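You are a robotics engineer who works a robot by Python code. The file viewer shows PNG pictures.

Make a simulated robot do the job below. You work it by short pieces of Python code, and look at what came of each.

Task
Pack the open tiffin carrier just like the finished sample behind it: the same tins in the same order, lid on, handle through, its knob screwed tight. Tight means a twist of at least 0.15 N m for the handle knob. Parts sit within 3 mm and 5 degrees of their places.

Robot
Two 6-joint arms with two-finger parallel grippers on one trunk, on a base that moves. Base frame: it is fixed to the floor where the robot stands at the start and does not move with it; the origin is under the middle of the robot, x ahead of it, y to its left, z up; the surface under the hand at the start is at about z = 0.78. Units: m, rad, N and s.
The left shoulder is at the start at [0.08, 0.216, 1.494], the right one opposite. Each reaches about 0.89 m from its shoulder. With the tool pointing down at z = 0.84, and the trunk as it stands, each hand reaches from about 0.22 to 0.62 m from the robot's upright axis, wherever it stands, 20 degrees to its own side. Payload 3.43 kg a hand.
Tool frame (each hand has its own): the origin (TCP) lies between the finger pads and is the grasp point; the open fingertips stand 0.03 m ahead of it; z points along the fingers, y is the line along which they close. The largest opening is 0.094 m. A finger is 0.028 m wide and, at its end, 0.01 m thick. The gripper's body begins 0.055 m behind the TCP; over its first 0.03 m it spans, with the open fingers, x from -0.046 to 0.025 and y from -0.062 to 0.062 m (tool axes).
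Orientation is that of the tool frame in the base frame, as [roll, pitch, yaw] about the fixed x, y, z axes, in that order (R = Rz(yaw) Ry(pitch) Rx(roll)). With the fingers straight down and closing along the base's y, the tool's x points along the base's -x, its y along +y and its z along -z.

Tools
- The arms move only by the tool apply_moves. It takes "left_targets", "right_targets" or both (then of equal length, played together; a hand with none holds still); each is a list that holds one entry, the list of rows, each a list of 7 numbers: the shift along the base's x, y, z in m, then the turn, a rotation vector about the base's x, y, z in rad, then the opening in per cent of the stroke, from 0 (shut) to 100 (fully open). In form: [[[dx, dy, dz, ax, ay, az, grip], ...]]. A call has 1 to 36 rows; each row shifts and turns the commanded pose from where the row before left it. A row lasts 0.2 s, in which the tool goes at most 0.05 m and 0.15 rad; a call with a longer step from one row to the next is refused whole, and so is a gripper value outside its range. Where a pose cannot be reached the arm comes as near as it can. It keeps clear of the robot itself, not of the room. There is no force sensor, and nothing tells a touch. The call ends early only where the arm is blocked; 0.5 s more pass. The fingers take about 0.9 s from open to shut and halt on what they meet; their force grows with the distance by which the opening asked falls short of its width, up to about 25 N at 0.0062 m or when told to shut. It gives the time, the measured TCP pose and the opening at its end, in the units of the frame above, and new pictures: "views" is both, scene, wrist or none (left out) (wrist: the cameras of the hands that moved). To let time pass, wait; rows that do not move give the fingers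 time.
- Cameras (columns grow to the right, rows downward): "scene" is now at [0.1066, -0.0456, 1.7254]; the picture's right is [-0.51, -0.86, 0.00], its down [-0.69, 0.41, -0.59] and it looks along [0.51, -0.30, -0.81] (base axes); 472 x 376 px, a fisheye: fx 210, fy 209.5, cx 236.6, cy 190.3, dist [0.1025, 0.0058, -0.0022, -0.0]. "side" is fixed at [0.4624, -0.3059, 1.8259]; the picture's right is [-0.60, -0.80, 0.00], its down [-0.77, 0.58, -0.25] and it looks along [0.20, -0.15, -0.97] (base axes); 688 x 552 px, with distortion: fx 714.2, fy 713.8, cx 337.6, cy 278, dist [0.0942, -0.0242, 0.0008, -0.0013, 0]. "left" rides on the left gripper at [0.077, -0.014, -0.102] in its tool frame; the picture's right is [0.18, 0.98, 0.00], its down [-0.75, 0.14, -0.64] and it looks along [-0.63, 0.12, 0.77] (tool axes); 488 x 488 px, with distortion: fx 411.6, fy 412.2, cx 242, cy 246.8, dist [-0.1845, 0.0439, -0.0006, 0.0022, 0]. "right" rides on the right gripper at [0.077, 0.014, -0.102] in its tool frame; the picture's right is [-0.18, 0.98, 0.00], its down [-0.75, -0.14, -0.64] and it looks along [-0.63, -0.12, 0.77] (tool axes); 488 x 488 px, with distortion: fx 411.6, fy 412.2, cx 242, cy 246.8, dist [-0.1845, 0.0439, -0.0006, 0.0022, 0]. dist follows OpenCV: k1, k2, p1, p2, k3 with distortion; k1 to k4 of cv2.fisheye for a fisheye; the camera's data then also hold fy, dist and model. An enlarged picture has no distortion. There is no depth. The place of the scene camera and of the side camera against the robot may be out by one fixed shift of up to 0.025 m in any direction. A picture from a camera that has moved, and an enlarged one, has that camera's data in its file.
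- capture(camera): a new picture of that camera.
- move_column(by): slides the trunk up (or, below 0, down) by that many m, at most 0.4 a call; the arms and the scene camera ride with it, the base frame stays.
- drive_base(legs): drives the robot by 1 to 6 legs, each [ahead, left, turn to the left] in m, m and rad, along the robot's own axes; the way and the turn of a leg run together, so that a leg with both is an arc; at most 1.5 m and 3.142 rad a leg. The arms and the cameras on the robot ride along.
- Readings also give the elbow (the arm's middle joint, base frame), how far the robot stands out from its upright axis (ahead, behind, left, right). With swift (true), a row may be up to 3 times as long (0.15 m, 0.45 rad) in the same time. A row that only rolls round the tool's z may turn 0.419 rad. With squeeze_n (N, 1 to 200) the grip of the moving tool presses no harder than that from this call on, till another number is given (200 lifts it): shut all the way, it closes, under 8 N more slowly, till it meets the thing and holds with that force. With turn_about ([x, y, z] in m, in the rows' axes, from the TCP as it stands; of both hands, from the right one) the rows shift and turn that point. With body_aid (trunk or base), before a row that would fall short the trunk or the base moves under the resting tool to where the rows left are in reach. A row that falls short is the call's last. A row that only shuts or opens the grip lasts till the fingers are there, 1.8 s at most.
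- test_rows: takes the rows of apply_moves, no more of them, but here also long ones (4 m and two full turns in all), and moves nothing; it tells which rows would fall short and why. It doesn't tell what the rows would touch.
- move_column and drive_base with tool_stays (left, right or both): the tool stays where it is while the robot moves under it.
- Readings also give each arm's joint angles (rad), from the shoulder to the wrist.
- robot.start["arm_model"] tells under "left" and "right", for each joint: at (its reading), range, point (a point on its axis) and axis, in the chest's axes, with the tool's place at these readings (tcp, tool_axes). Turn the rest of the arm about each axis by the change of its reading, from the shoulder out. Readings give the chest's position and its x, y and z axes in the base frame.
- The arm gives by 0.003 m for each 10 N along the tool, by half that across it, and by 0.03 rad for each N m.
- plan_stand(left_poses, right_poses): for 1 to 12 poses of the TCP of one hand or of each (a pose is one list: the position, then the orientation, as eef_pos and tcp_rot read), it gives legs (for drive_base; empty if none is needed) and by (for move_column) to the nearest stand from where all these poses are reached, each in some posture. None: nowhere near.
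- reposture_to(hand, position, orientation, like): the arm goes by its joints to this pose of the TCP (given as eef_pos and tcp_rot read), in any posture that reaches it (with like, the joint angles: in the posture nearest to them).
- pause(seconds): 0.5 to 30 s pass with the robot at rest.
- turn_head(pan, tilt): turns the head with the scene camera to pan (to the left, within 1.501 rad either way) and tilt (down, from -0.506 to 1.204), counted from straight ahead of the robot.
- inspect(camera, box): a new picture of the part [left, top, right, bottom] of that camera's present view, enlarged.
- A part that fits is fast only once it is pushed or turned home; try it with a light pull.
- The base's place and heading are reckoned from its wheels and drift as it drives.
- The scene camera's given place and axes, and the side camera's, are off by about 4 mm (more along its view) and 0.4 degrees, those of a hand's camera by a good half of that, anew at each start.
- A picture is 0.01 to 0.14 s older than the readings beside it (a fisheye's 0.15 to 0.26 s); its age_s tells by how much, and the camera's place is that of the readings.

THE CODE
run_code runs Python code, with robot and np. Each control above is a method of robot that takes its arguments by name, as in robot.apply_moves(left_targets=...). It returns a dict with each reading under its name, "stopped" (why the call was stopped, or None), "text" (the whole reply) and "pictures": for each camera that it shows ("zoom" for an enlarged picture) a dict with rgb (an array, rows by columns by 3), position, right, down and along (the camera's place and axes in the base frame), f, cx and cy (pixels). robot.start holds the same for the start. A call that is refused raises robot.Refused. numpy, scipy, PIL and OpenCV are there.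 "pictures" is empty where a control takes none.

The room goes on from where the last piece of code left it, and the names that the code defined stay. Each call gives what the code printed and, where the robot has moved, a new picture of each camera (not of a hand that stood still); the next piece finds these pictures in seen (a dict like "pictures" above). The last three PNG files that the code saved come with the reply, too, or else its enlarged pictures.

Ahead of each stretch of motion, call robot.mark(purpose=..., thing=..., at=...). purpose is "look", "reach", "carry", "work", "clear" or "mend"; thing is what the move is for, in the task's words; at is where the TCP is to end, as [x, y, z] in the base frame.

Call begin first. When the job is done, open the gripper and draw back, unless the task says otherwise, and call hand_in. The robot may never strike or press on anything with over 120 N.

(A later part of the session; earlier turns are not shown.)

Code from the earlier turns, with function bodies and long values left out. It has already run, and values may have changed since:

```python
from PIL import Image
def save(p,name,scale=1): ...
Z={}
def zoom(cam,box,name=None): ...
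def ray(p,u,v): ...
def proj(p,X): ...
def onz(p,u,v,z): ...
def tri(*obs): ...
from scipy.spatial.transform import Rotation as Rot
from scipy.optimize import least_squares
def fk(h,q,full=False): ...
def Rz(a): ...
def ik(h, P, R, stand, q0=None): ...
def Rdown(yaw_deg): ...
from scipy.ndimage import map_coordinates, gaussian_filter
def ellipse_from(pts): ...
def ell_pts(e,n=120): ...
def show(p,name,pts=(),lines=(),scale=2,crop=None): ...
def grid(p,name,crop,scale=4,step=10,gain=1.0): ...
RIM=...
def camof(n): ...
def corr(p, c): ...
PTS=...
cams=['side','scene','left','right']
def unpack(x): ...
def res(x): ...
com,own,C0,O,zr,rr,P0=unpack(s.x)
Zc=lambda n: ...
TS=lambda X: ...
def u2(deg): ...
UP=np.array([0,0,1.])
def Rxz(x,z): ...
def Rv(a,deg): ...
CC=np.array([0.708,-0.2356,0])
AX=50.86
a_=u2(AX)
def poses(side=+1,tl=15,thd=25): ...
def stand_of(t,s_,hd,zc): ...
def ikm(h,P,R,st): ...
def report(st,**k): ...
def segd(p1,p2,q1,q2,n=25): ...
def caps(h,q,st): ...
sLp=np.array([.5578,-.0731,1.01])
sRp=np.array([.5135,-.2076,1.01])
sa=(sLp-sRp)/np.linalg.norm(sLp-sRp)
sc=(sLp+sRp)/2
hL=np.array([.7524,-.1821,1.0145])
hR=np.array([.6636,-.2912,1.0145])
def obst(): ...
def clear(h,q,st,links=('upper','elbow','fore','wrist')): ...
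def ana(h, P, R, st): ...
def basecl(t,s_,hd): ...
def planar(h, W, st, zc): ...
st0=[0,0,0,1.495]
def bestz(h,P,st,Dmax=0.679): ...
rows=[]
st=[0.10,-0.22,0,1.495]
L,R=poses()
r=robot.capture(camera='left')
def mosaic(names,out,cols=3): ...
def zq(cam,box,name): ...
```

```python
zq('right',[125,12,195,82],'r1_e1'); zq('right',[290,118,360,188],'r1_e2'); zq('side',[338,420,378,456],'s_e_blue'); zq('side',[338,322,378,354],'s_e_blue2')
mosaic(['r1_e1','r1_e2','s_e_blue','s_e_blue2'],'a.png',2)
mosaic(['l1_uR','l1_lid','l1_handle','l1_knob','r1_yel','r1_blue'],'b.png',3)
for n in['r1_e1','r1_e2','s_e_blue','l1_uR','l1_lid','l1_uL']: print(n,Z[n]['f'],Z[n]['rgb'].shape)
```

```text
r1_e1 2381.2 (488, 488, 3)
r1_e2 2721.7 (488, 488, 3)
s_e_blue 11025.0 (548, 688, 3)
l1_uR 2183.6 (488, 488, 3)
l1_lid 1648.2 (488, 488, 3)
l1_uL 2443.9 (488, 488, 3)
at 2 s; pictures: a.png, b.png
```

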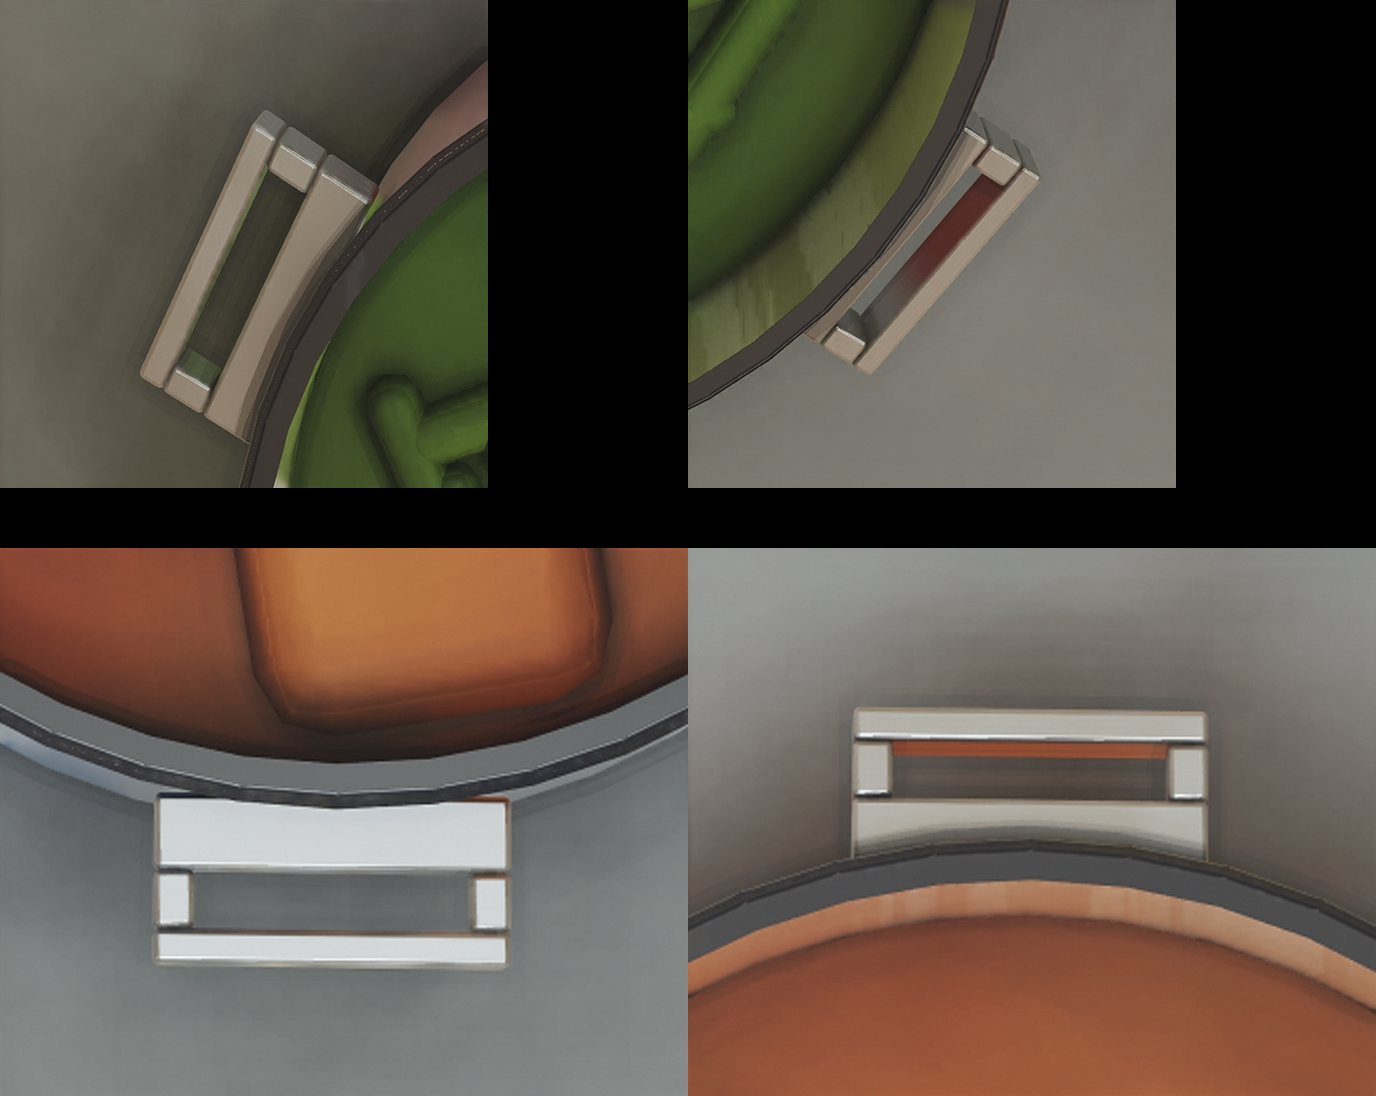

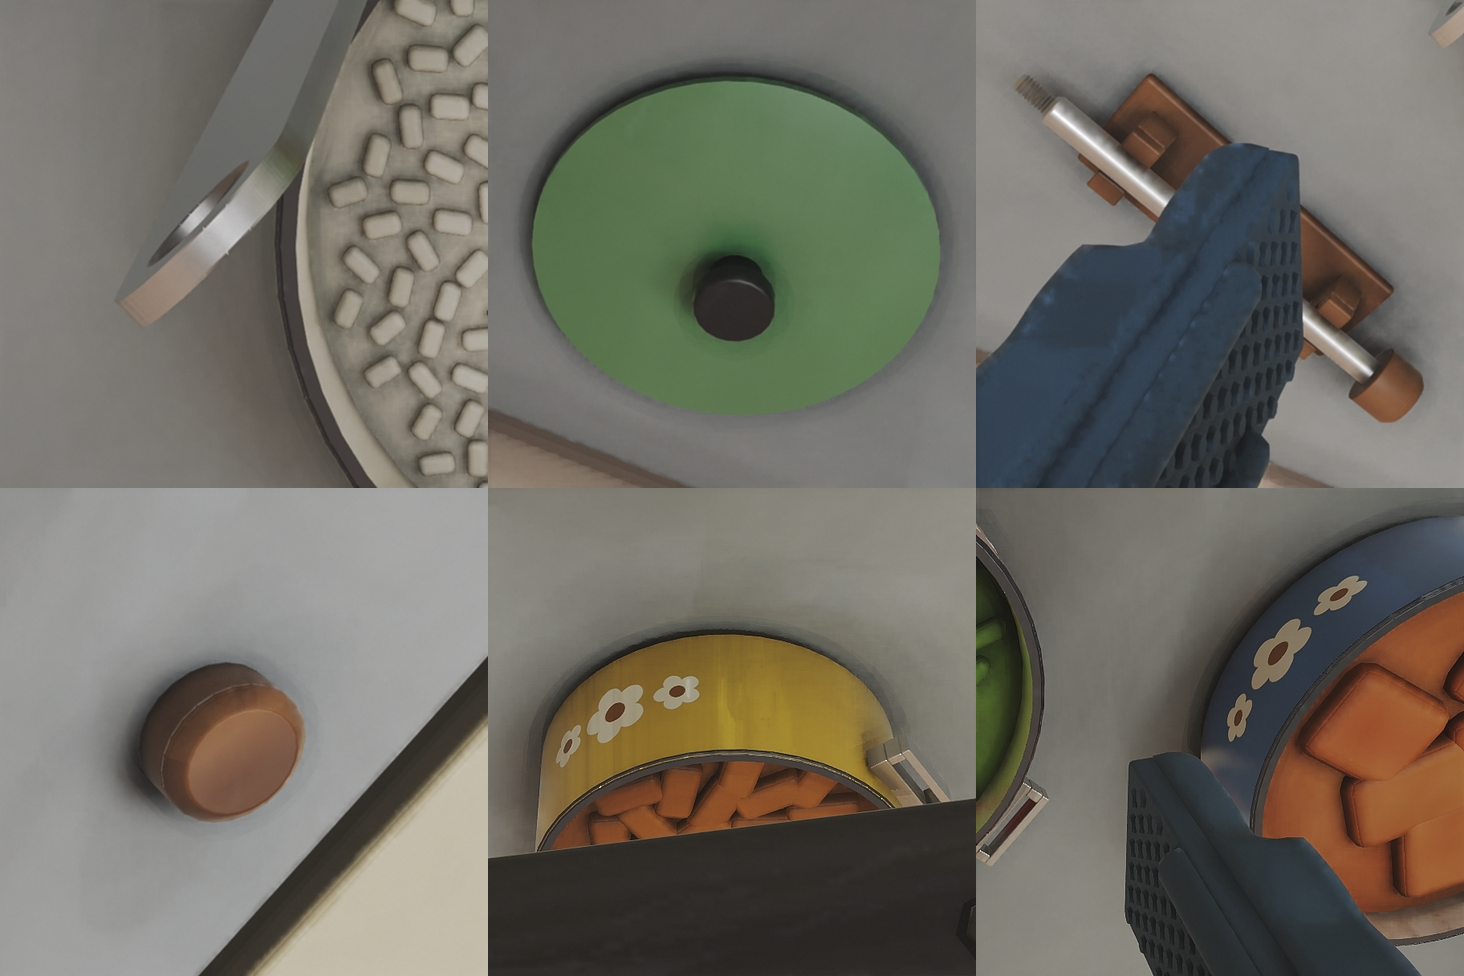

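```python
# ---------- small bundle adjuster ----------
PAR={}; PRI={}; OBS=[]; VIEW={}
def par(n,v,sig=None): 
    PAR[n]=np.atleast_1d(np.array(v,float)); 
    if sig is not None: PRI[n]=(PAR[n].copy(),np.atleast_1d(np.array(sig,float))*np.ones(len(PAR[n])))
def view(n,stand,shot):
    VIEW[n]=(camof(n),stand,shot)
    if shot and 'shot_'+shot not in PAR: par('shot_'+shot,np.zeros(6),[.0004]*3+[.0012]*3)
def cam(n,P=None):
    P=P or PAR; c,stand,shot=VIEW[n]; p=Z[n]; A=np.stack([p['right'],p['down'],p['along']],1); pos=np.array(p['position'],float)
    m=P['m_'+c]; pos=pos+A@m[:3]; A=A@Rot.from_rotvec(m[3:]).as_matrix()
    if c in('side','scene'): pos=pos+P['com']
    if shot: e=P['shot_'+shot]; pos=pos+e[:3]; A=Rot.from_rotvec(e[3:]).as_matrix()@A
    if stand!='T':
        o=P['odo_'+stand]; R=Rz(o[2]); c0=np.array([.1,-.2,0]); pos=R@(pos-c0)+c0+[o[0],o[1],0]; A=R@A
    q=dict(p); q.update(position=pos,right=A[:,0],down=A[:,1],along=A[:,2]); return q
def pdist(poly,pts):
    a=poly[:-1][None]; d=(poly[1:]-poly[:-1])[None]; w=pts[:,None]-a
    t=np.clip((w*d).sum(2)/np.maximum((d*d).sum(2),1e-12),0,1); e=w-t[...,None]*d; n=np.linalg.norm(e,axis=2); k=n.argmin(1); i=np.arange(len(pts))
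    return n[i,k]*np.sign(d[0,k,0]*w[i,k,1]-d[0,k,1]*w[i,k,0]+1e-15)
def ores(o,P):
    p=cam(o['v'],P); X=o['f'](P); uv=proj(p,X)
    if o['k']=='pt': return ((uv-o['uv'])/o['s']).ravel()
    return pdist(uv,o['uv'])/o['s']
def opt(v,f,uv,s=1.5,tag=''): OBS.append(dict(k='pt',v=v,f=f,uv=np.atleast_2d(np.array(uv,float)),s=s,tag=tag))
def ocv(v,f,uv,s=1.5,tag=''): OBS.append(dict(k='cv',v=v,f=f,uv=np.atleast_2d(np.array(uv,float)),s=s,tag=tag))
def solve(names=None,obs=None,verbose=True):
    names=list(names or PAR); obs=OBS if obs is None else obs; ix=np.cumsum([0]+[len(PAR[n]) for n in names])
    def un(x):
        P=dict(PAR); P.update({n:x[ix[i]:ix[i+1]] for i,n in enumerate(names)}); return P
    def f(x):
        P=un(x); return np.concatenate([(P[n]-PRI[n][0])/PRI[n][1] for n in names if n in PRI]+[ores(o,P) for o in obs])
    s=least_squares(f,np.concatenate([PAR[n] for n in names]),x_scale=0.001,loss='soft_l1',f_scale=1.5,diff_step=None,max_nfev=25)
    PAR.update({n:v.copy() for n,v in un(s.x).items()}); sd=np.sqrt(np.diag(np.linalg.pinv(s.jac.T@s.jac)))
    if verbose:
        print('cost',round(s.cost,1),'n',len(s.fun))
        for i,n in enumerate(names): print(' ',n,PAR[n],'+-',sd[ix[i]:ix[i+1]])
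        print(' | '.join('%s:%s %.1f'%(o['v'],o['tag'],np.sqrt(np.mean((ores(o,PAR)*o['s'])**2))) for o in obs))
def circ(c,r,ax1,ax2,a0=0,a1=360,n=90):
    t=np.radians(np.linspace(a0,a1,n))[:,None]; return np.array(c)+r*(np.cos(t)*ax1+np.sin(t)*ax2)
def edges(v,f,win=6,n=40,keep=None,pol=0,thr=6,sm=1.0):
    p=cam(v); uv=proj(p,f(PAR)); img=gaussian_filter(Z[v]['rgb'].astype(float),(sm,sm,0)); H,W=img.shape[:2]; out=[]
    for i in np.unique(np.linspace(1,len(uv)-2,n).astype(int)):
        d=uv[i+1]-uv[i-1]; d/=np.linalg.norm(d); nn=np.array([-d[1],d[0]]); c=uv[i]
        if not(win+3<c[0]<W-win-3 and win+3<c[1]<H-win-3) or (keep and not keep(*c)): continue
        ss=np.arange(-win,win+.01,.25); pr=0
        for k in(-2,0,2):
            q=c+ss[:,None]*nn+k*d; pr=pr+np.stack([map_coordinates(img[...,ch],[q[:,1],q[:,0]],order=1) for ch in range(3)],1)/3
        g=np.gradient(pr,.25,axis=0); m=np.linalg.norm(g,axis=1) if pol==0 else np.maximum(pol*g.sum(1),0)/1.7
        m=gaussian_filter(m,2); j=m.argmax()
        if 0<j<len(ss)-1 and m[j]>thr: out.append(c+ss[j]*nn)
    return np.array(out)
X_,Y_=np.array([1.,0,0]),np.array([0,1.,0])
par('com',[-.0016,-.015,-.025]); PRI['com']=(np.zeros(3),np.ones(3)*.015)
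for c in cams: k=1 if c in('side','scene') else .55; par('m_'+c,np.zeros(6),np.array([.0025,.0025,.004,.004,.004,.004])*k)
par('odo_0',[0,0,0],[.006,.006,.01]); par('odo_side',[0,0,0],[.006,.006,.01])
for n in list(Z):
    if n.startswith('s_'): view(n,'0',None)
    elif n.startswith('h_'): view(n,'0','h0')
    elif n in('l0','l_knob'): view(n,'0','l0')
    elif n in('r0','r0b'): view(n,'0','r0')
    elif n[:2] in('l1','r1'): view(n,'T',n[:2])
del PAR['odo_side'],PRI['odo_side']
par('tin',[.846,.060,.0635,.011,.0704])   # rim z, r in, r out, ear top below rim, slot radius
par('blue',[.523,-.3993,np.radians(142.5)]); par('red',[.4693,-.5908,np.radians(46.5)]); par('yel',[.7079,-.6039,np.radians(114.6)]); par('open',[.708,-.2356,np.radians(50.86)])
par('up',[1.0145,.0703,.0067,.011])  # hole z, mid radius, hole r, half width
def frame(o,P):
    v=P[o]
    if len(v)==3: return np.array([v[0],v[1],P['tin'][0]]),Rz(v[2])
    return v[:3],Rot.from_rotvec([v[4],v[5],0]).as_matrix()@Rz(v[3])
def rim(o,k=1,dz=0):
    def f(P):
        c,R=frame(o,P); r=(P['tin'][1]+P['tin'][2])/2 if k==0 else P['tin'][k]; return circ(c+R[:,2]*dz,r,R[:,0],R[:,1])
    return f
def earp(o,sg,loc):
    # loc: list of (radial from slot centre, tangential, below ear top)
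    def f(P):
        c,R=frame(o,P); L=np.array(loc,float)
        return c+np.stack([sg*(P['tin'][4]+L[:,0]),sg*L[:,1],-P['tin'][3]-L[:,2]],1)@R.T
    return f
def hole(sg,face,o='open'):
    def f(P):
        v=P[o]; a=u2(np.degrees(v[2])); b=np.cross(UP,a); return circ(np.array([v[0],v[1],P['up'][0]])+a*sg*(P['up'][1]+face*.0015),P['up'][2],b,UP)
    return f
def outline(sg,face,o='open',Ln=.15):
    def f(P):
        v=P[o]; a=u2(np.degrees(v[2])); b=np.cross(UP,a); c=np.array([v[0],v[1],P['up'][0]])+a*sg*(P['up'][1]+face*.0015); w=P['up'][3]
        top=circ(c+UP*P['upz'][0],w,b,UP,0,180,25); dn=np.linspace(Ln,.003,25)[:,None]*UP
        return np.r_[top[0]-dn,top,top[-1]-dn[::-1]]
    return f
par('upz',[0.0],[.002])
for (o,n),pts in RIM.items(): ocv(n,rim(o,0),pts,3.0,o+'mid')
ocv('r1_red',rim('red',0),np.array([(380,97),(95,380),(667,400),(380,665),(180,180),(585,178),(175,570),(590,585)])/1.5,3.,'mid')
ocv('l1_open',rim('open',0),np.array([(420,77),(672,340),(410,623),(157,360),(600,157),(610,530),(220,535),(260,128)])/1.5,3.,'mid')
SIDEBAR=[(0,.0139,0),(0,-.0139,0)]
def ear2(v,o,sg,p1,p2,s=2.):
    f=earp(o,sg,SIDEBAR); uv=proj(cam(v),f(PAR)); P2=np.array([p1,p2],float)
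    if np.linalg.norm((uv[0]-uv[1])-(P2[0]-P2[1]))>np.linalg.norm((uv[0]-uv[1])+(P2[0]-P2[1])): P2=P2[::-1]
    opt(v,f,P2,s,'ear%+d'%sg); return uv
def whichear(v,o,p):
    return min((1,-1),key=lambda sg:np.linalg.norm(proj(cam(v),earp(o,sg,[(0,0,0)])(PAR))[0]-p))
def ear(v,o,p1,p2,s=2.): return ear2(v,o,whichear(v,o,(np.array(p1)+p2)/2),p1,p2,s)
ear('r1_e1','red',(294,168),(187,390)); ear('r1_e2','red',(998-688,166),(844-688,344))
ear('s_e_blue','blue',(174,900-548),(491,903-548),4); ear('s_e_blue2','blue',(873-688,770-548),(1187-688,773-548),4)
ear('s_red','red',(107,197),(100,286)); ear('s_red','red',(586,252),(582,342))
ear('s_yel','yel',(413,62),(482,96)); ear('s_yel','yel',(209,432),(281,467))
ear('r0','blue',(313,126),(389,160),3)
par('knob',P0['knob']); par('lidk',P0['lidk']); par('tip',P0['tip']); par('sL',P0['sL']); par('sR',P0['sR'])
G=lambda n:(lambda P:P[n])
for n in('knob','lidk','tip','sL','sR'):
    for im,u,v in PTS[n]: opt(im,G(n),(u,v),2.5,n)
opt('l1_knob',G('knob'),(243,761-488),2.5,'knob'); opt('l1_lid',G('lidk'),(734-488,310),2.5,'lidk'); opt('l1_handle',G('tip'),(1022-976,83),3,'tip')
ocv('l1_uL',hole(1,-1),np.array([(420,354),(310,460),(350,497),(464,385),(350,385),(420,470)])/1.5,2,'hole')
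ocv('l1_uL',outline(1,-1),np.array([(160,5),(210,255),(260,495),(330,545),(420,515),(500,435),(515,360),(410,5)])/1.5,2,'outl')
ocv('l1_uR',hole(-1,1),[(247,161),(151,262),(190,212),(210,215)],2,'hole')
for im,(u,v),sg in[('s_open',(58,177),1),('s_open',(527,195),-1),('h_open',(87,127),1),('h_open',(296,152),-1)]:
    opt(im,lambda P,sg=sg:hole(sg,0)(P)[:-1].mean(0),(u,v),3,'h')
import time; t0=time.time(); solve(); print(time.time()-t0)
```

```text
cost 40.6 n 239
  com [-0.0023 -0.015  -0.0185] +- [0.0033 0.0031 0.0045]
  m_side [-0.0006 -0.0006  0.0007  0.0006 -0.0011 -0.0032] +- [0.0022 0.0023 0.0032 0.0025 0.0024 0.0025]
  m_scene [ 0.0009  0.0006 -0.0002 -0.002   0.0019  0.0008] +- [0.0023 0.0023 0.0032 0.003  0.0028 0.003 ]
  m_left [ 0.001   0.0021 -0.     -0.0012  0.0004  0.    ] +- [0.0014 0.0018 0.0017 0.002  0.0017 0.0018]
  m_right [-0.0014 -0.0013  0.0005  0.0013 -0.0017 -0.0002] +- [0.0015 0.0015 0.0017 0.0023 0.0023 0.0019]
  odo_0 [-0.0002 -0.0006  0.    ] +- [0.0011 0.0017 0.0027]
  shot_h0 [-0.     -0.     -0.      0.      0.0002 -0.0002] +- [0.0004 0.0004 0.0004 0.0012 0.0012 0.0012]
  shot_l0 [ 0.0003  0.0002  0.0001  0.0006 -0.0011  0.0003] +- [0.0005 0.0004 0.0004 0.0012 0.0014 0.0012]
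  shot_r0 [-0.0003 -0.0002 -0.0003 -0.0007  0.002  -0.0001] +- [0.0005 0.0004 0.0004 0.0012 0.0019 0.0012]
  shot_r1 [ 0.0002  0.0001  0.0002  0.0004 -0.0011 -0.0001] +- [0.0004 0.0004 0.0004 0.0012 0.0014 0.0012]
  shot_l1 [-0.0002 -0.0001 -0.     -0.0004  0.0006 -0.0002] +- [0.0004 0.0004 0.0004 0.0011 0.0012 0.0012]
  tin [0.8387 0.0084 0.1177 0.0085 0.0728] +- [0.0023 0.0003 0.0003 0.0008 0.0004]
  blue [ 0.5263 -0.404   2.4837] +- [0.0017 0.0014 0.0036]
  red [ 0.4718 -0.6     0.8129] +- [0.0017 0.0017 0.0027]
  yel [ 0.7166 -0.6142  2.0062] +- [0.0021 0.0018 0.0071]
  open [ 0.7156 -0.2367  0.8836] +- [0.0021 0.0016 0.0041]
  up [1.0107 0.0721 0.0066 0.0109] +- [0.002  0.0005 0.0001 0.0001]
  upz [0.0001] +- [0.0003]
  knob [ 0.7097 -0.0341  0.7965] +- [0.0023 0.0025 0.0034]
  lidk [ 0.9147 -0.2318  0.8121] +- [0.0039 0.0019 0.0048]
  tip [ 0.7927 -0.4737  0.804 ] +- [0.0029 0.002  0.0047]
  sL [ 0.5601 -0.0717  1.0093] +- [0.0021 0.0021 0.0032]
  sR [ 0.516  -0.2082  1.0089] +- [0.002  0.0019 0.0038]
s_blue:bluemid 1.1 | h_blue:bluemid 1.2 | r0:bluemid 1.4 | s_open:openmid 1.1 | h_open:openmid 1.8 | l0:openmid 1.3 | s_red:redmid 3.0 | r0b:redmid 1.7 | s_yel:yelmid 2.3 | r1_red:mid 2.3 | l1_open:mid 1.6 | r1_e1:ear-1 1.3 | r1_e2:ear+1 1.5 | s_e_blue:ear+1 2.1 | s_e_blue2:ear-1 3.3 | s_red:ear+1 0.6 | s_red:ear-1 0.8 | s_yel:ear-1 5.0 | s_yel:ear+1 1.9 | r0:ear+1 1.6 | s_knob:knob 0.9 | l_knob:knob 2.0 | h_sample:knob 1.3 | s_lid:lidk 0.5 | h_open:lidk 1.0 | s_handle:tip 1.1 | h_open:tip 0.8 | s_sample:sL 1.9 | h_sample:sL 1.0 | l_knob:sL 1.1 | s_sample:sR 0.2 | h_sample:sR 0.3 | l1_knob:knob 0.3 | l1_lid:lidk 0.4 | l1_handle:tip 1.1 | l1_uL:hole 0.5 | l1_uL:outl 0.7 | l1_uR:hole 0.6 | s_open:h 1.0 | s_open:h 1.3 | h_open:h 1.2 | h_open:h 0.4
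15.901043176651001
at 2 s; pictures: none, as the robot has not moved
```

```python
PAR['tin'][1:3]=[.0615,.0645]
ims=[]
keeps={'s_open':lambda u,v:not(u>505 and 140<v<330),'h_open':lambda u,v:u<292,'l0':lambda u,v:u<165 and (v<215 or u<60),'r0b':lambda u,v:(v<230 and u<235) or (u<60),'r0':lambda u,v:v<400,'l1_open':lambda u,v:not(u<160 and 90<v<230)}
for o,n in list(RIM)+[('red','r1_red'),('open','l1_open'),('yel','r1_yel'),('blue','r1_blue')]:
    kp=keeps.get(n)
    if n=='r1_yel': kp=lambda u,v:v<330 and 90<u<380
    if n=='r1_blue': kp=lambda u,v:v<330 and u>290
    w=3 if n[0]=='h' or n in('l0','r1_yel') else 5
    e=edges(n,rim(o,1),win=w,n=36,keep=kp,pol=0,thr=3)
    ims.append(show(Z[n],'t.png',e,[proj(cam(n),rim(o,1)(PAR))],scale=1))
    if len(e)>3 and n not in('r1_yel','r1_blue','r0b','l0'): ocv(n,rim(o,1),e,1.5,o+'in')
mosaic(ims,'a.png',4)
```

```text
at 2 s; pictures: t.png
```

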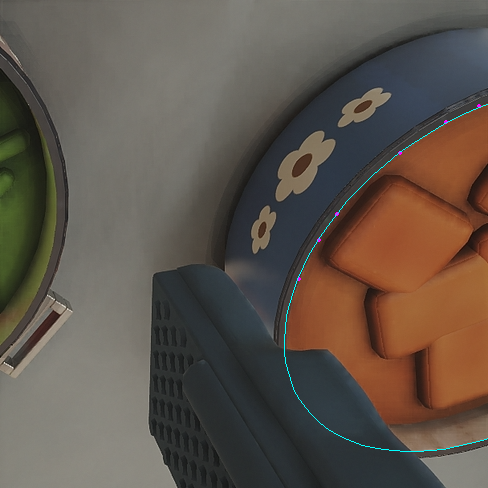

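View /workdir/runs/start0/a.png

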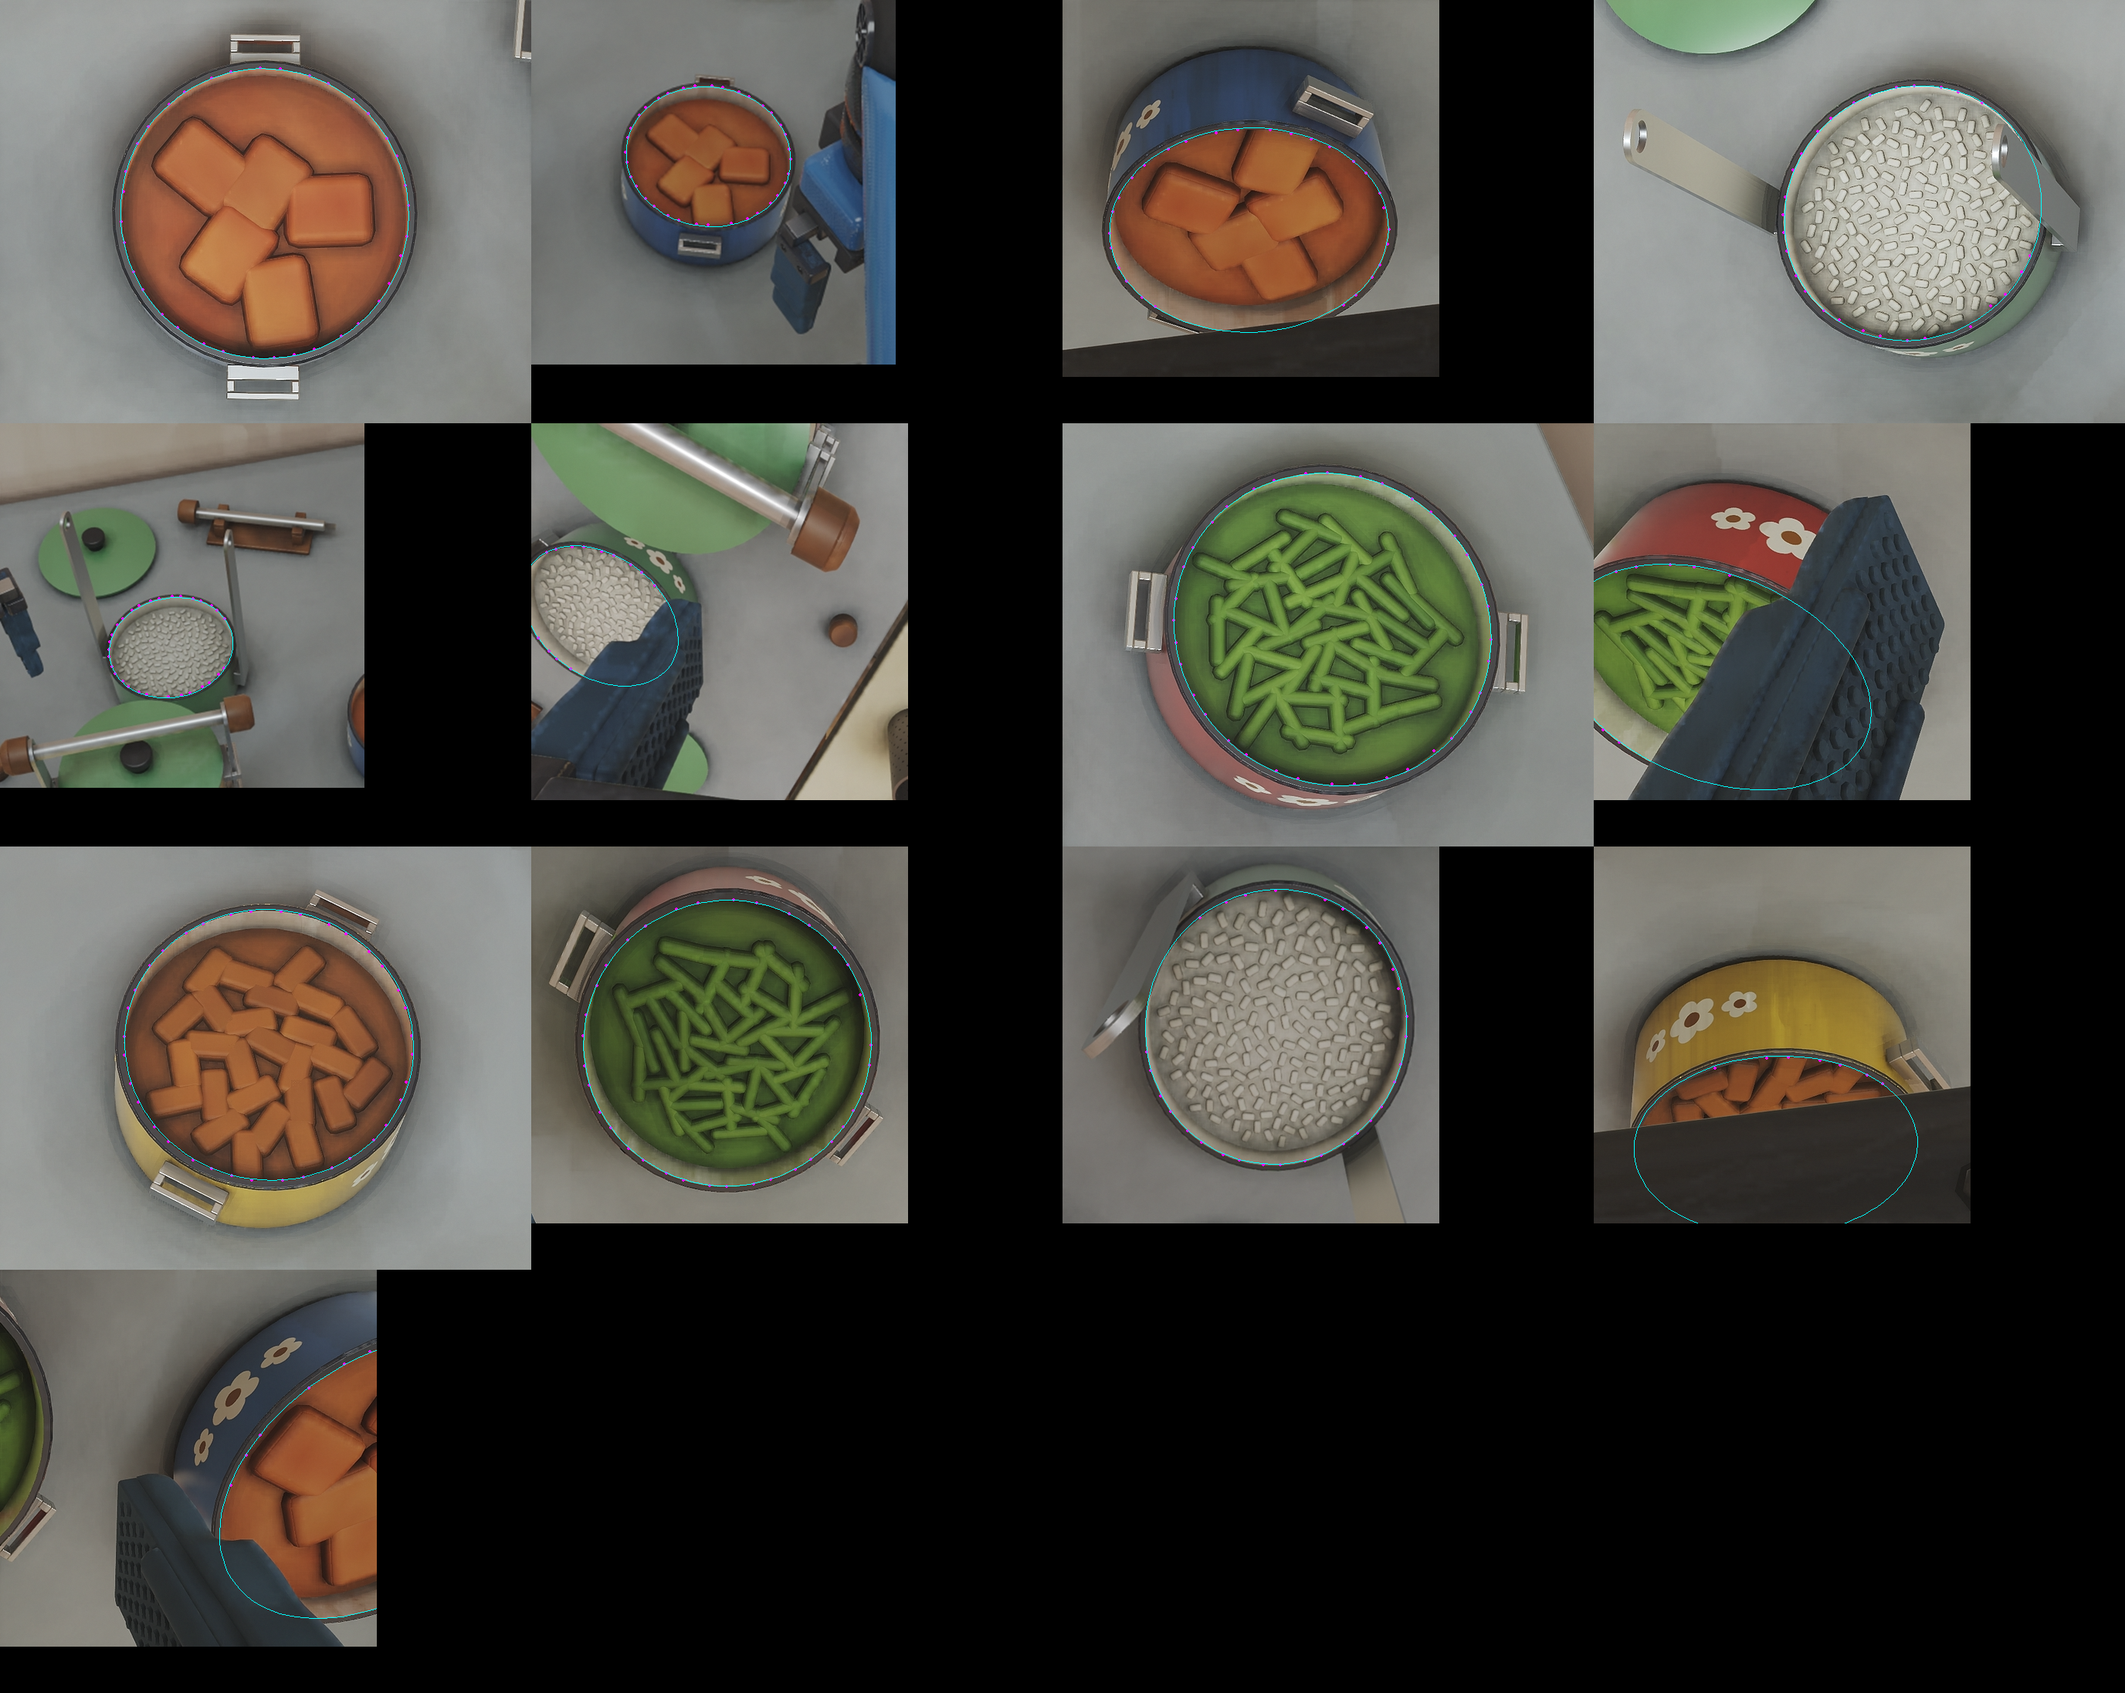

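```python
solve(verbose=False)
for n in('com','tin','red','yel','open','up','knob','lidk','tip','m_right','m_left','odo_0'): print(n,PAR[n])
LAST=r if 'left_eef_pos' in r else None
STATE={'left':(np.array([0.6831,-0.2556,1.1179]),Rot.from_euler('xyz',[-3.138,0.002,-3.136]).as_matrix()),'right':(np.array([0.442,-0.5949,1.0208]),Rot.from_euler('xyz',[-3.139,0.0,-3.137]).as_matrix())}
GRIP={'left':100.,'right':100.}; Q={'left':np.array([-0.471,0.679,0,1.285,0,-1.965,0.471]),'right':np.array([0.562,-0.099,0,2.086,-0.002,-1.984,-0.562])}
ST=[.1005,-.2152,0.003,1.4936]; WID={}
def upd(r):
    global LAST; LAST=r
    for h in('left','right'):
        STATE[h]=(np.array(r[h+'_eef_pos']),Rot.from_euler('xyz',r[h+'_tcp_rot']).as_matrix()); Q[h]=np.array(r[h+'_joint angles']); WID[h]=r[h+'_gripper_width']
    ST[:]=[r['chest position'][0],r['chest position'][1],r['robot x, y, heading'][2],r['chest position'][2]]
    return r
from scipy.interpolate import PchipInterpolator
def path(h,wps,n=None,v=0.04,w=0.12,start=None):
    # wps: list of (pos,R or None,grip or None); smooth path through them
    P=[(start or STATE[h])[0]]; R=[(start or STATE[h])[1]]; g=[GRIP[h]]
    for p,Rm,gg in wps: P.append(np.array(p,float)); R.append(R[-1] if Rm is None else Rm); g.append(g[-1] if gg is None else gg)
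    rv=[Rot.from_matrix(R[i+1]@R[i].T).as_rotvec() for i in range(len(P)-1)]
    T=np.r_[0,np.cumsum([max(np.linalg.norm(P[i+1]-P[i])/v,np.linalg.norm(rv[i])/w,0.3) for i in range(len(P)-1)])]
    fp=PchipInterpolator(T,np.array(P)) if len(P)>2 else (lambda t:P[0]+(P[1]-P[0])*t/T[1])
    def build(n):
        wt=np.ones(n)
        if n>=4: wt[[0,-1]]=.45
        if n>=7: wt[[1,-2]]=.85
        ts=np.cumsum(wt)/wt.sum()*T[-1]; rows=[]; ps=[]; p0,R0=P[0],R[0]
        for t in ts:
            i=min(np.searchsorted(T,t-1e-9)-1,len(rv)-1); i=max(i,0); a=(t-T[i])/(T[i+1]-T[i])
            p=np.array(fp(t)); Rm=Rot.from_rotvec(rv[i]*a).as_matrix()@R[i]
            rows.append([float(x) for x in np.r_[p-p0,Rot.from_matrix(Rm@R0.T).as_rotvec(),np.clip(g[i]+(g[i+1]-g[i])*a,0,100)]]); ps.append((p,Rm)); p0,R0=p,Rm
        return rows,ps
    if n: return build(n)
    n=int(np.ceil(T[-1]))+(1 if T[-1]>2 else 0)
    while True:
        rows,ps=build(n); A=np.array(rows)
        if np.linalg.norm(A[:,:3],axis=1).max()<0.0495 and np.linalg.norm(A[:,3:6],axis=1).max()<0.148: return rows,ps
        n+=1
def check(h,ps,st=None,links=('upper','elbow','fore','wrist','body','cam')):
    q=Q[h].copy(); st=st or ST; worst=(9,''); me=0; mm=9
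    for p,Rm in ps:
        q,e,m=ik(h,p,Rm,st,q); me=max(me,e); mm=min(mm,m); c=clear(h,q,st,links); worst=min(worst,c)
    print(h,len(ps),'rows; ik err %.4f margin %.2f clear %.3f %s'%(me,mm,*worst),'q end',np.round(q,2)); return q
def plan(left=None,right=None,**k):
    D={h:w for h,w in(('left',left),('right',right)) if w}
    n=max(len(path(h,w,**k)[0]) for h,w in D.items())
    return {h:path(h,w,n=n,**k) for h,w in D.items()}
def test(pl):
    for h in pl: check(h,pl[h][1])
    print(robot.test_rows(**{h+'_targets':[pl[h][0]] for h in pl})['text'])
def run(pl,**k):
    r=upd(robot.apply_moves(**{h+'_targets':[pl[h][0]] for h in pl},**k))
    for h in pl:
        GRIP[h]=pl[h][0][-1][6]; p,Rm=pl[h][1][-1]
        print(h,'at',STATE[h][0],'err mm',np.round((STATE[h][0]-p)*1e3,1),'rot deg',np.round(np.degrees(Rot.from_matrix(STATE[h][1]@Rm.T).as_rotvec()),2),'w',WID[h],'q',Q[h])
    print('t',r['time_s'],'stopped',r['stopped'],'chest',r['chest position']); return r
def sync():
    global hL,hR,CC,AX,a_,sLp,sRp,sa,sc
    v=PAR['open']; AX=np.degrees(v[2]); a_=u2(AX); CC=np.array([v[0],v[1],0]); hL=CC+a_*PAR['up'][1]+UP*PAR['up'][0]; hR=CC-a_*PAR['up'][1]+UP*PAR['up'][0]
    sLp,sRp=PAR['sL'],PAR['sR']; sa=(sLp-sRp)/np.linalg.norm(sLp-sRp); sc=(sLp+sRp)/2
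sync()
def tingrip(o,depth):
    c,R=frame(o,PAR); rm=(PAR['tin'][1]+PAR['tin'][2])/2
    return c+R[:,1]*(rm-.0005)+UP*(0.03-depth),Rxz(-R[:,0],-UP)
gp,gR=tingrip('red',0.014); print(gp)
hh=u2(-72); tl=np.radians(39); Rl=Rxz(-hh,hh*np.sin(tl)-UP*np.cos(tl))
pl=plan(left=[([.70,-.12,1.125],Rot.from_rotvec(Rot.from_matrix(Rl@STATE['left'][1].T).as_rotvec()*.5).as_matrix()@STATE['left'][1],None),([.705,-.02,1.10],Rl,None)],right=[(gp+UP*.04,gR,32)])
test(pl)
```

```text
com [-0.0021 -0.0148 -0.018 ]
tin [0.8393 0.0614 0.0647 0.0089 0.0727]
red [ 0.4715 -0.6002  0.8132]
yel [ 0.7161 -0.6138  2.0057]
open [ 0.7159 -0.2365  0.8843]
up [1.0102 0.0723 0.0066 0.0109]
knob [ 0.7094 -0.0342  0.7972]
lidk [ 0.9148 -0.2318  0.8115]
tip [ 0.793  -0.4742  0.8022]
m_right [-0.0014 -0.0013  0.0005  0.0015 -0.0019 -0.0007]
m_left [ 0.001   0.0021 -0.0001 -0.0014  0.0006  0.0004]
odo_0 [-0.0005 -0.0008  0.0002]
[ 0.4261 -0.5572  0.8553]
left 13 rows; ik err 0.0000 margin 0.05 clear 0.138 body-uR q end [ 0.2   0.43  0.    1.5   0.7  -1.79 -1.26]
right 13 rows; ik err 0.0000 margin 0.03 clear 0.269 body-sh q end [ 0.48 -0.22  0.    1.81 -0.   -1.59 -1.29]
every row is in reach
at 2 s; pictures: scene, side
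```

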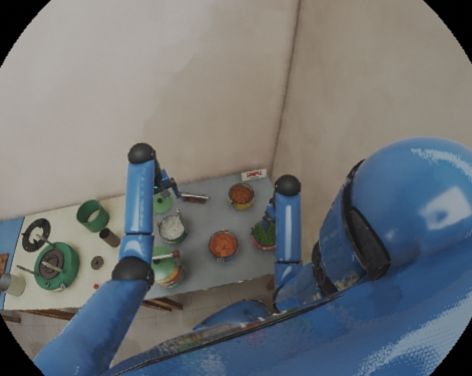

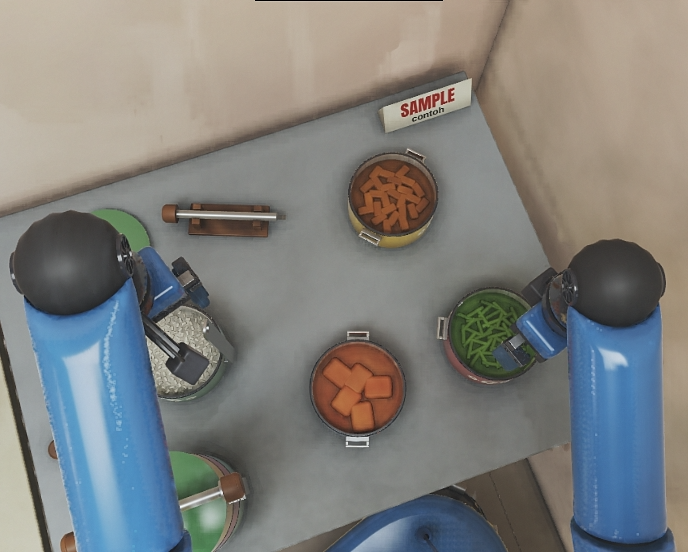

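```python
robot.mark(purpose='reach',thing='red tin',at=[float(x) for x in gp])
r=run(pl); print(r['text'])
```

```text
left at [ 0.7057 -0.0228  1.0994] err mm [ 0.7 -2.8 -0.6] rot deg [ 0.   -0.07  0.12] w 0.0939 q [ 0.209  0.436  0.     1.501  0.695 -1.789 -1.26 ]
right at [ 0.4261 -0.5604  0.8929] err mm [ 0.  -3.2 -2.4] rot deg [ 0.06 -0.01  0.14] w 0.0301 q [ 0.476 -0.223  0.     1.805  0.002 -1.581 -1.288]
t 5.6 stopped None chest [0.1016, -0.2208, 1.4938]
time_s: 5.6
left_eef_pos: [0.7057, -0.0228, 1.0994]
left_tcp_rot: [3.14, 0.681, 1.886]
left_gripper_width: 0.0939
left_joint angles: [0.209, 0.436, 0.0, 1.501, 0.695, -1.789, -1.26]
left_elbow: [0.3629, 0.0359, 1.1814]
right_eef_pos: [0.4261, -0.5604, 0.8929]
right_tcp_rot: [3.141, 0.001, -2.326]
right_gripper_width: 0.0301
right_joint angles: [0.476, -0.223, 0.0, 1.805, 0.002, -1.581, -1.288]
right_elbow: [0.1427, -0.4168, 1.1311]
left joints allow a turn about the tool's z of: [1.745, -4.189]
right joints allow a turn about the tool's z of: [4.189, -1.571]
trunk travel left (down, up): [-0.825, 0.015]
robot x, y, heading: [0.1027, -0.2229, -0.002]
stands out: [0.669, 0.406, 0.375, 0.41]
chest position: [0.1016, -0.2208, 1.4938]
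chest axes: [[1.0, 0.0045, -0.0001], [-0.0045, 1.0, 0.0], [0.0001, 0.0, 1.0]]
head pan, tilt: [-0.538, 0.939]
at 6 s; pictures: scene, right, left, side
```

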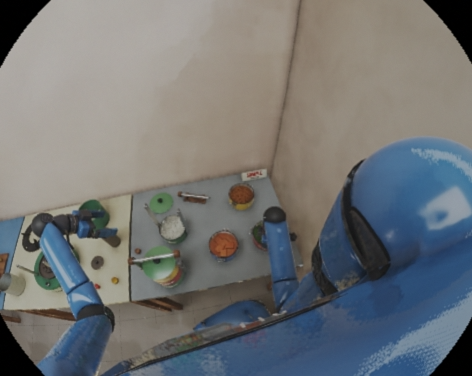

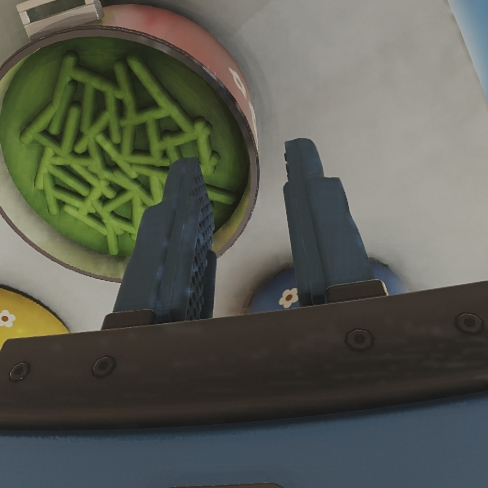

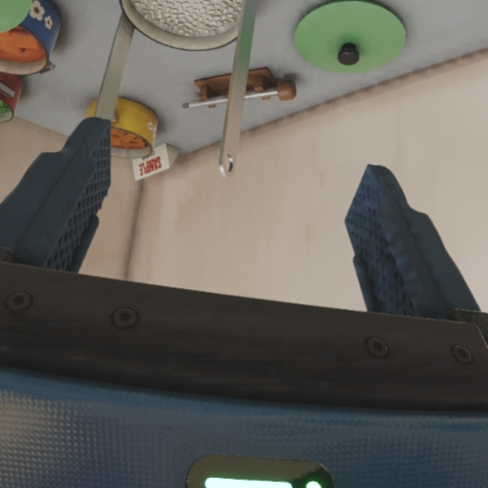

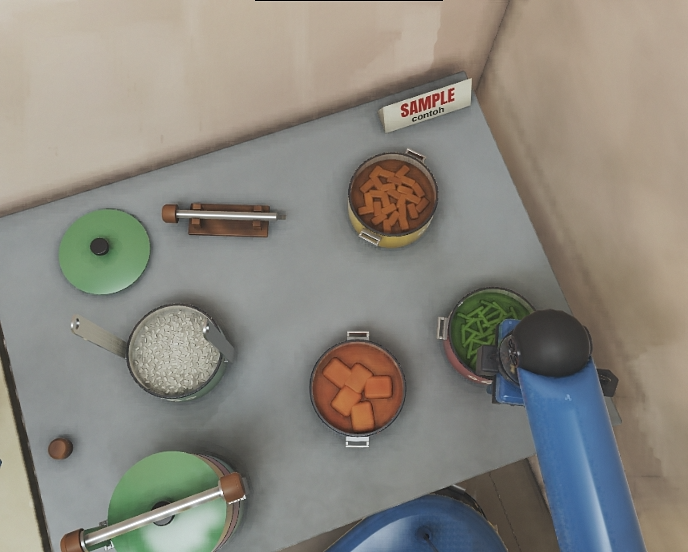

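```python
zq('right',[0,0,290,290],'r2_red'); zq('right',[0,0,120,80],'r2_e'); zq('left',[190,120,270,200],'l2_uL'); zq('left',[100,0,270,110],'l2_open'); zq('left',[170,40,310,140],'l2_handle'); zq('left',[285,0,415,90],'l2_lid')
for n in('r2_red','r2_e','l2_uL','l2_open','l2_handle','l2_lid'): view(n,'T',n[:2])
def earlines(o,sg,dz=0):
    return [earp(o,sg,[(.0056,.0155,dz),(.0056,-.0155,dz),(-.008,-.0155,dz),(-.008,.0155,dz),(.0056,.0155,dz)]),earp(o,sg,[(.0026,.0122,dz),(.0026,-.0122,dz),(-.0026,-.0122,dz),(-.0026,.0122,dz),(.0026,.0122,dz)])]
def ov(n,fs,pts=(),scale=1.5,out=None):
    return show(Z[n],out or '/tmp/t.png',pts,[proj(cam(n),f(PAR)) for f in fs],scale=scale)
e=edges('r2_red',rim('red',1),win=6,n=50,thr=3,keep=lambda u,v:not(190<u<370 and v>250))
ims=[ov('r2_red',[rim('red',1)],e),ov('r2_e',earlines('red',-1)),ov('l2_uL',[hole(1,1),outline(1,1)]),ov('l2_open',[rim('open',1),outline(1,1,Ln=.2),outline(-1,-1,Ln=.2)]),
 ov('l2_handle',[],proj(cam('l2_handle'),PAR['tip'])),ov('l2_lid',[],proj(cam('l2_lid'),PAR['lidk']))]
mosaic(ims,'a.png',3)
```

```text
at 6 s; pictures: t.png
```

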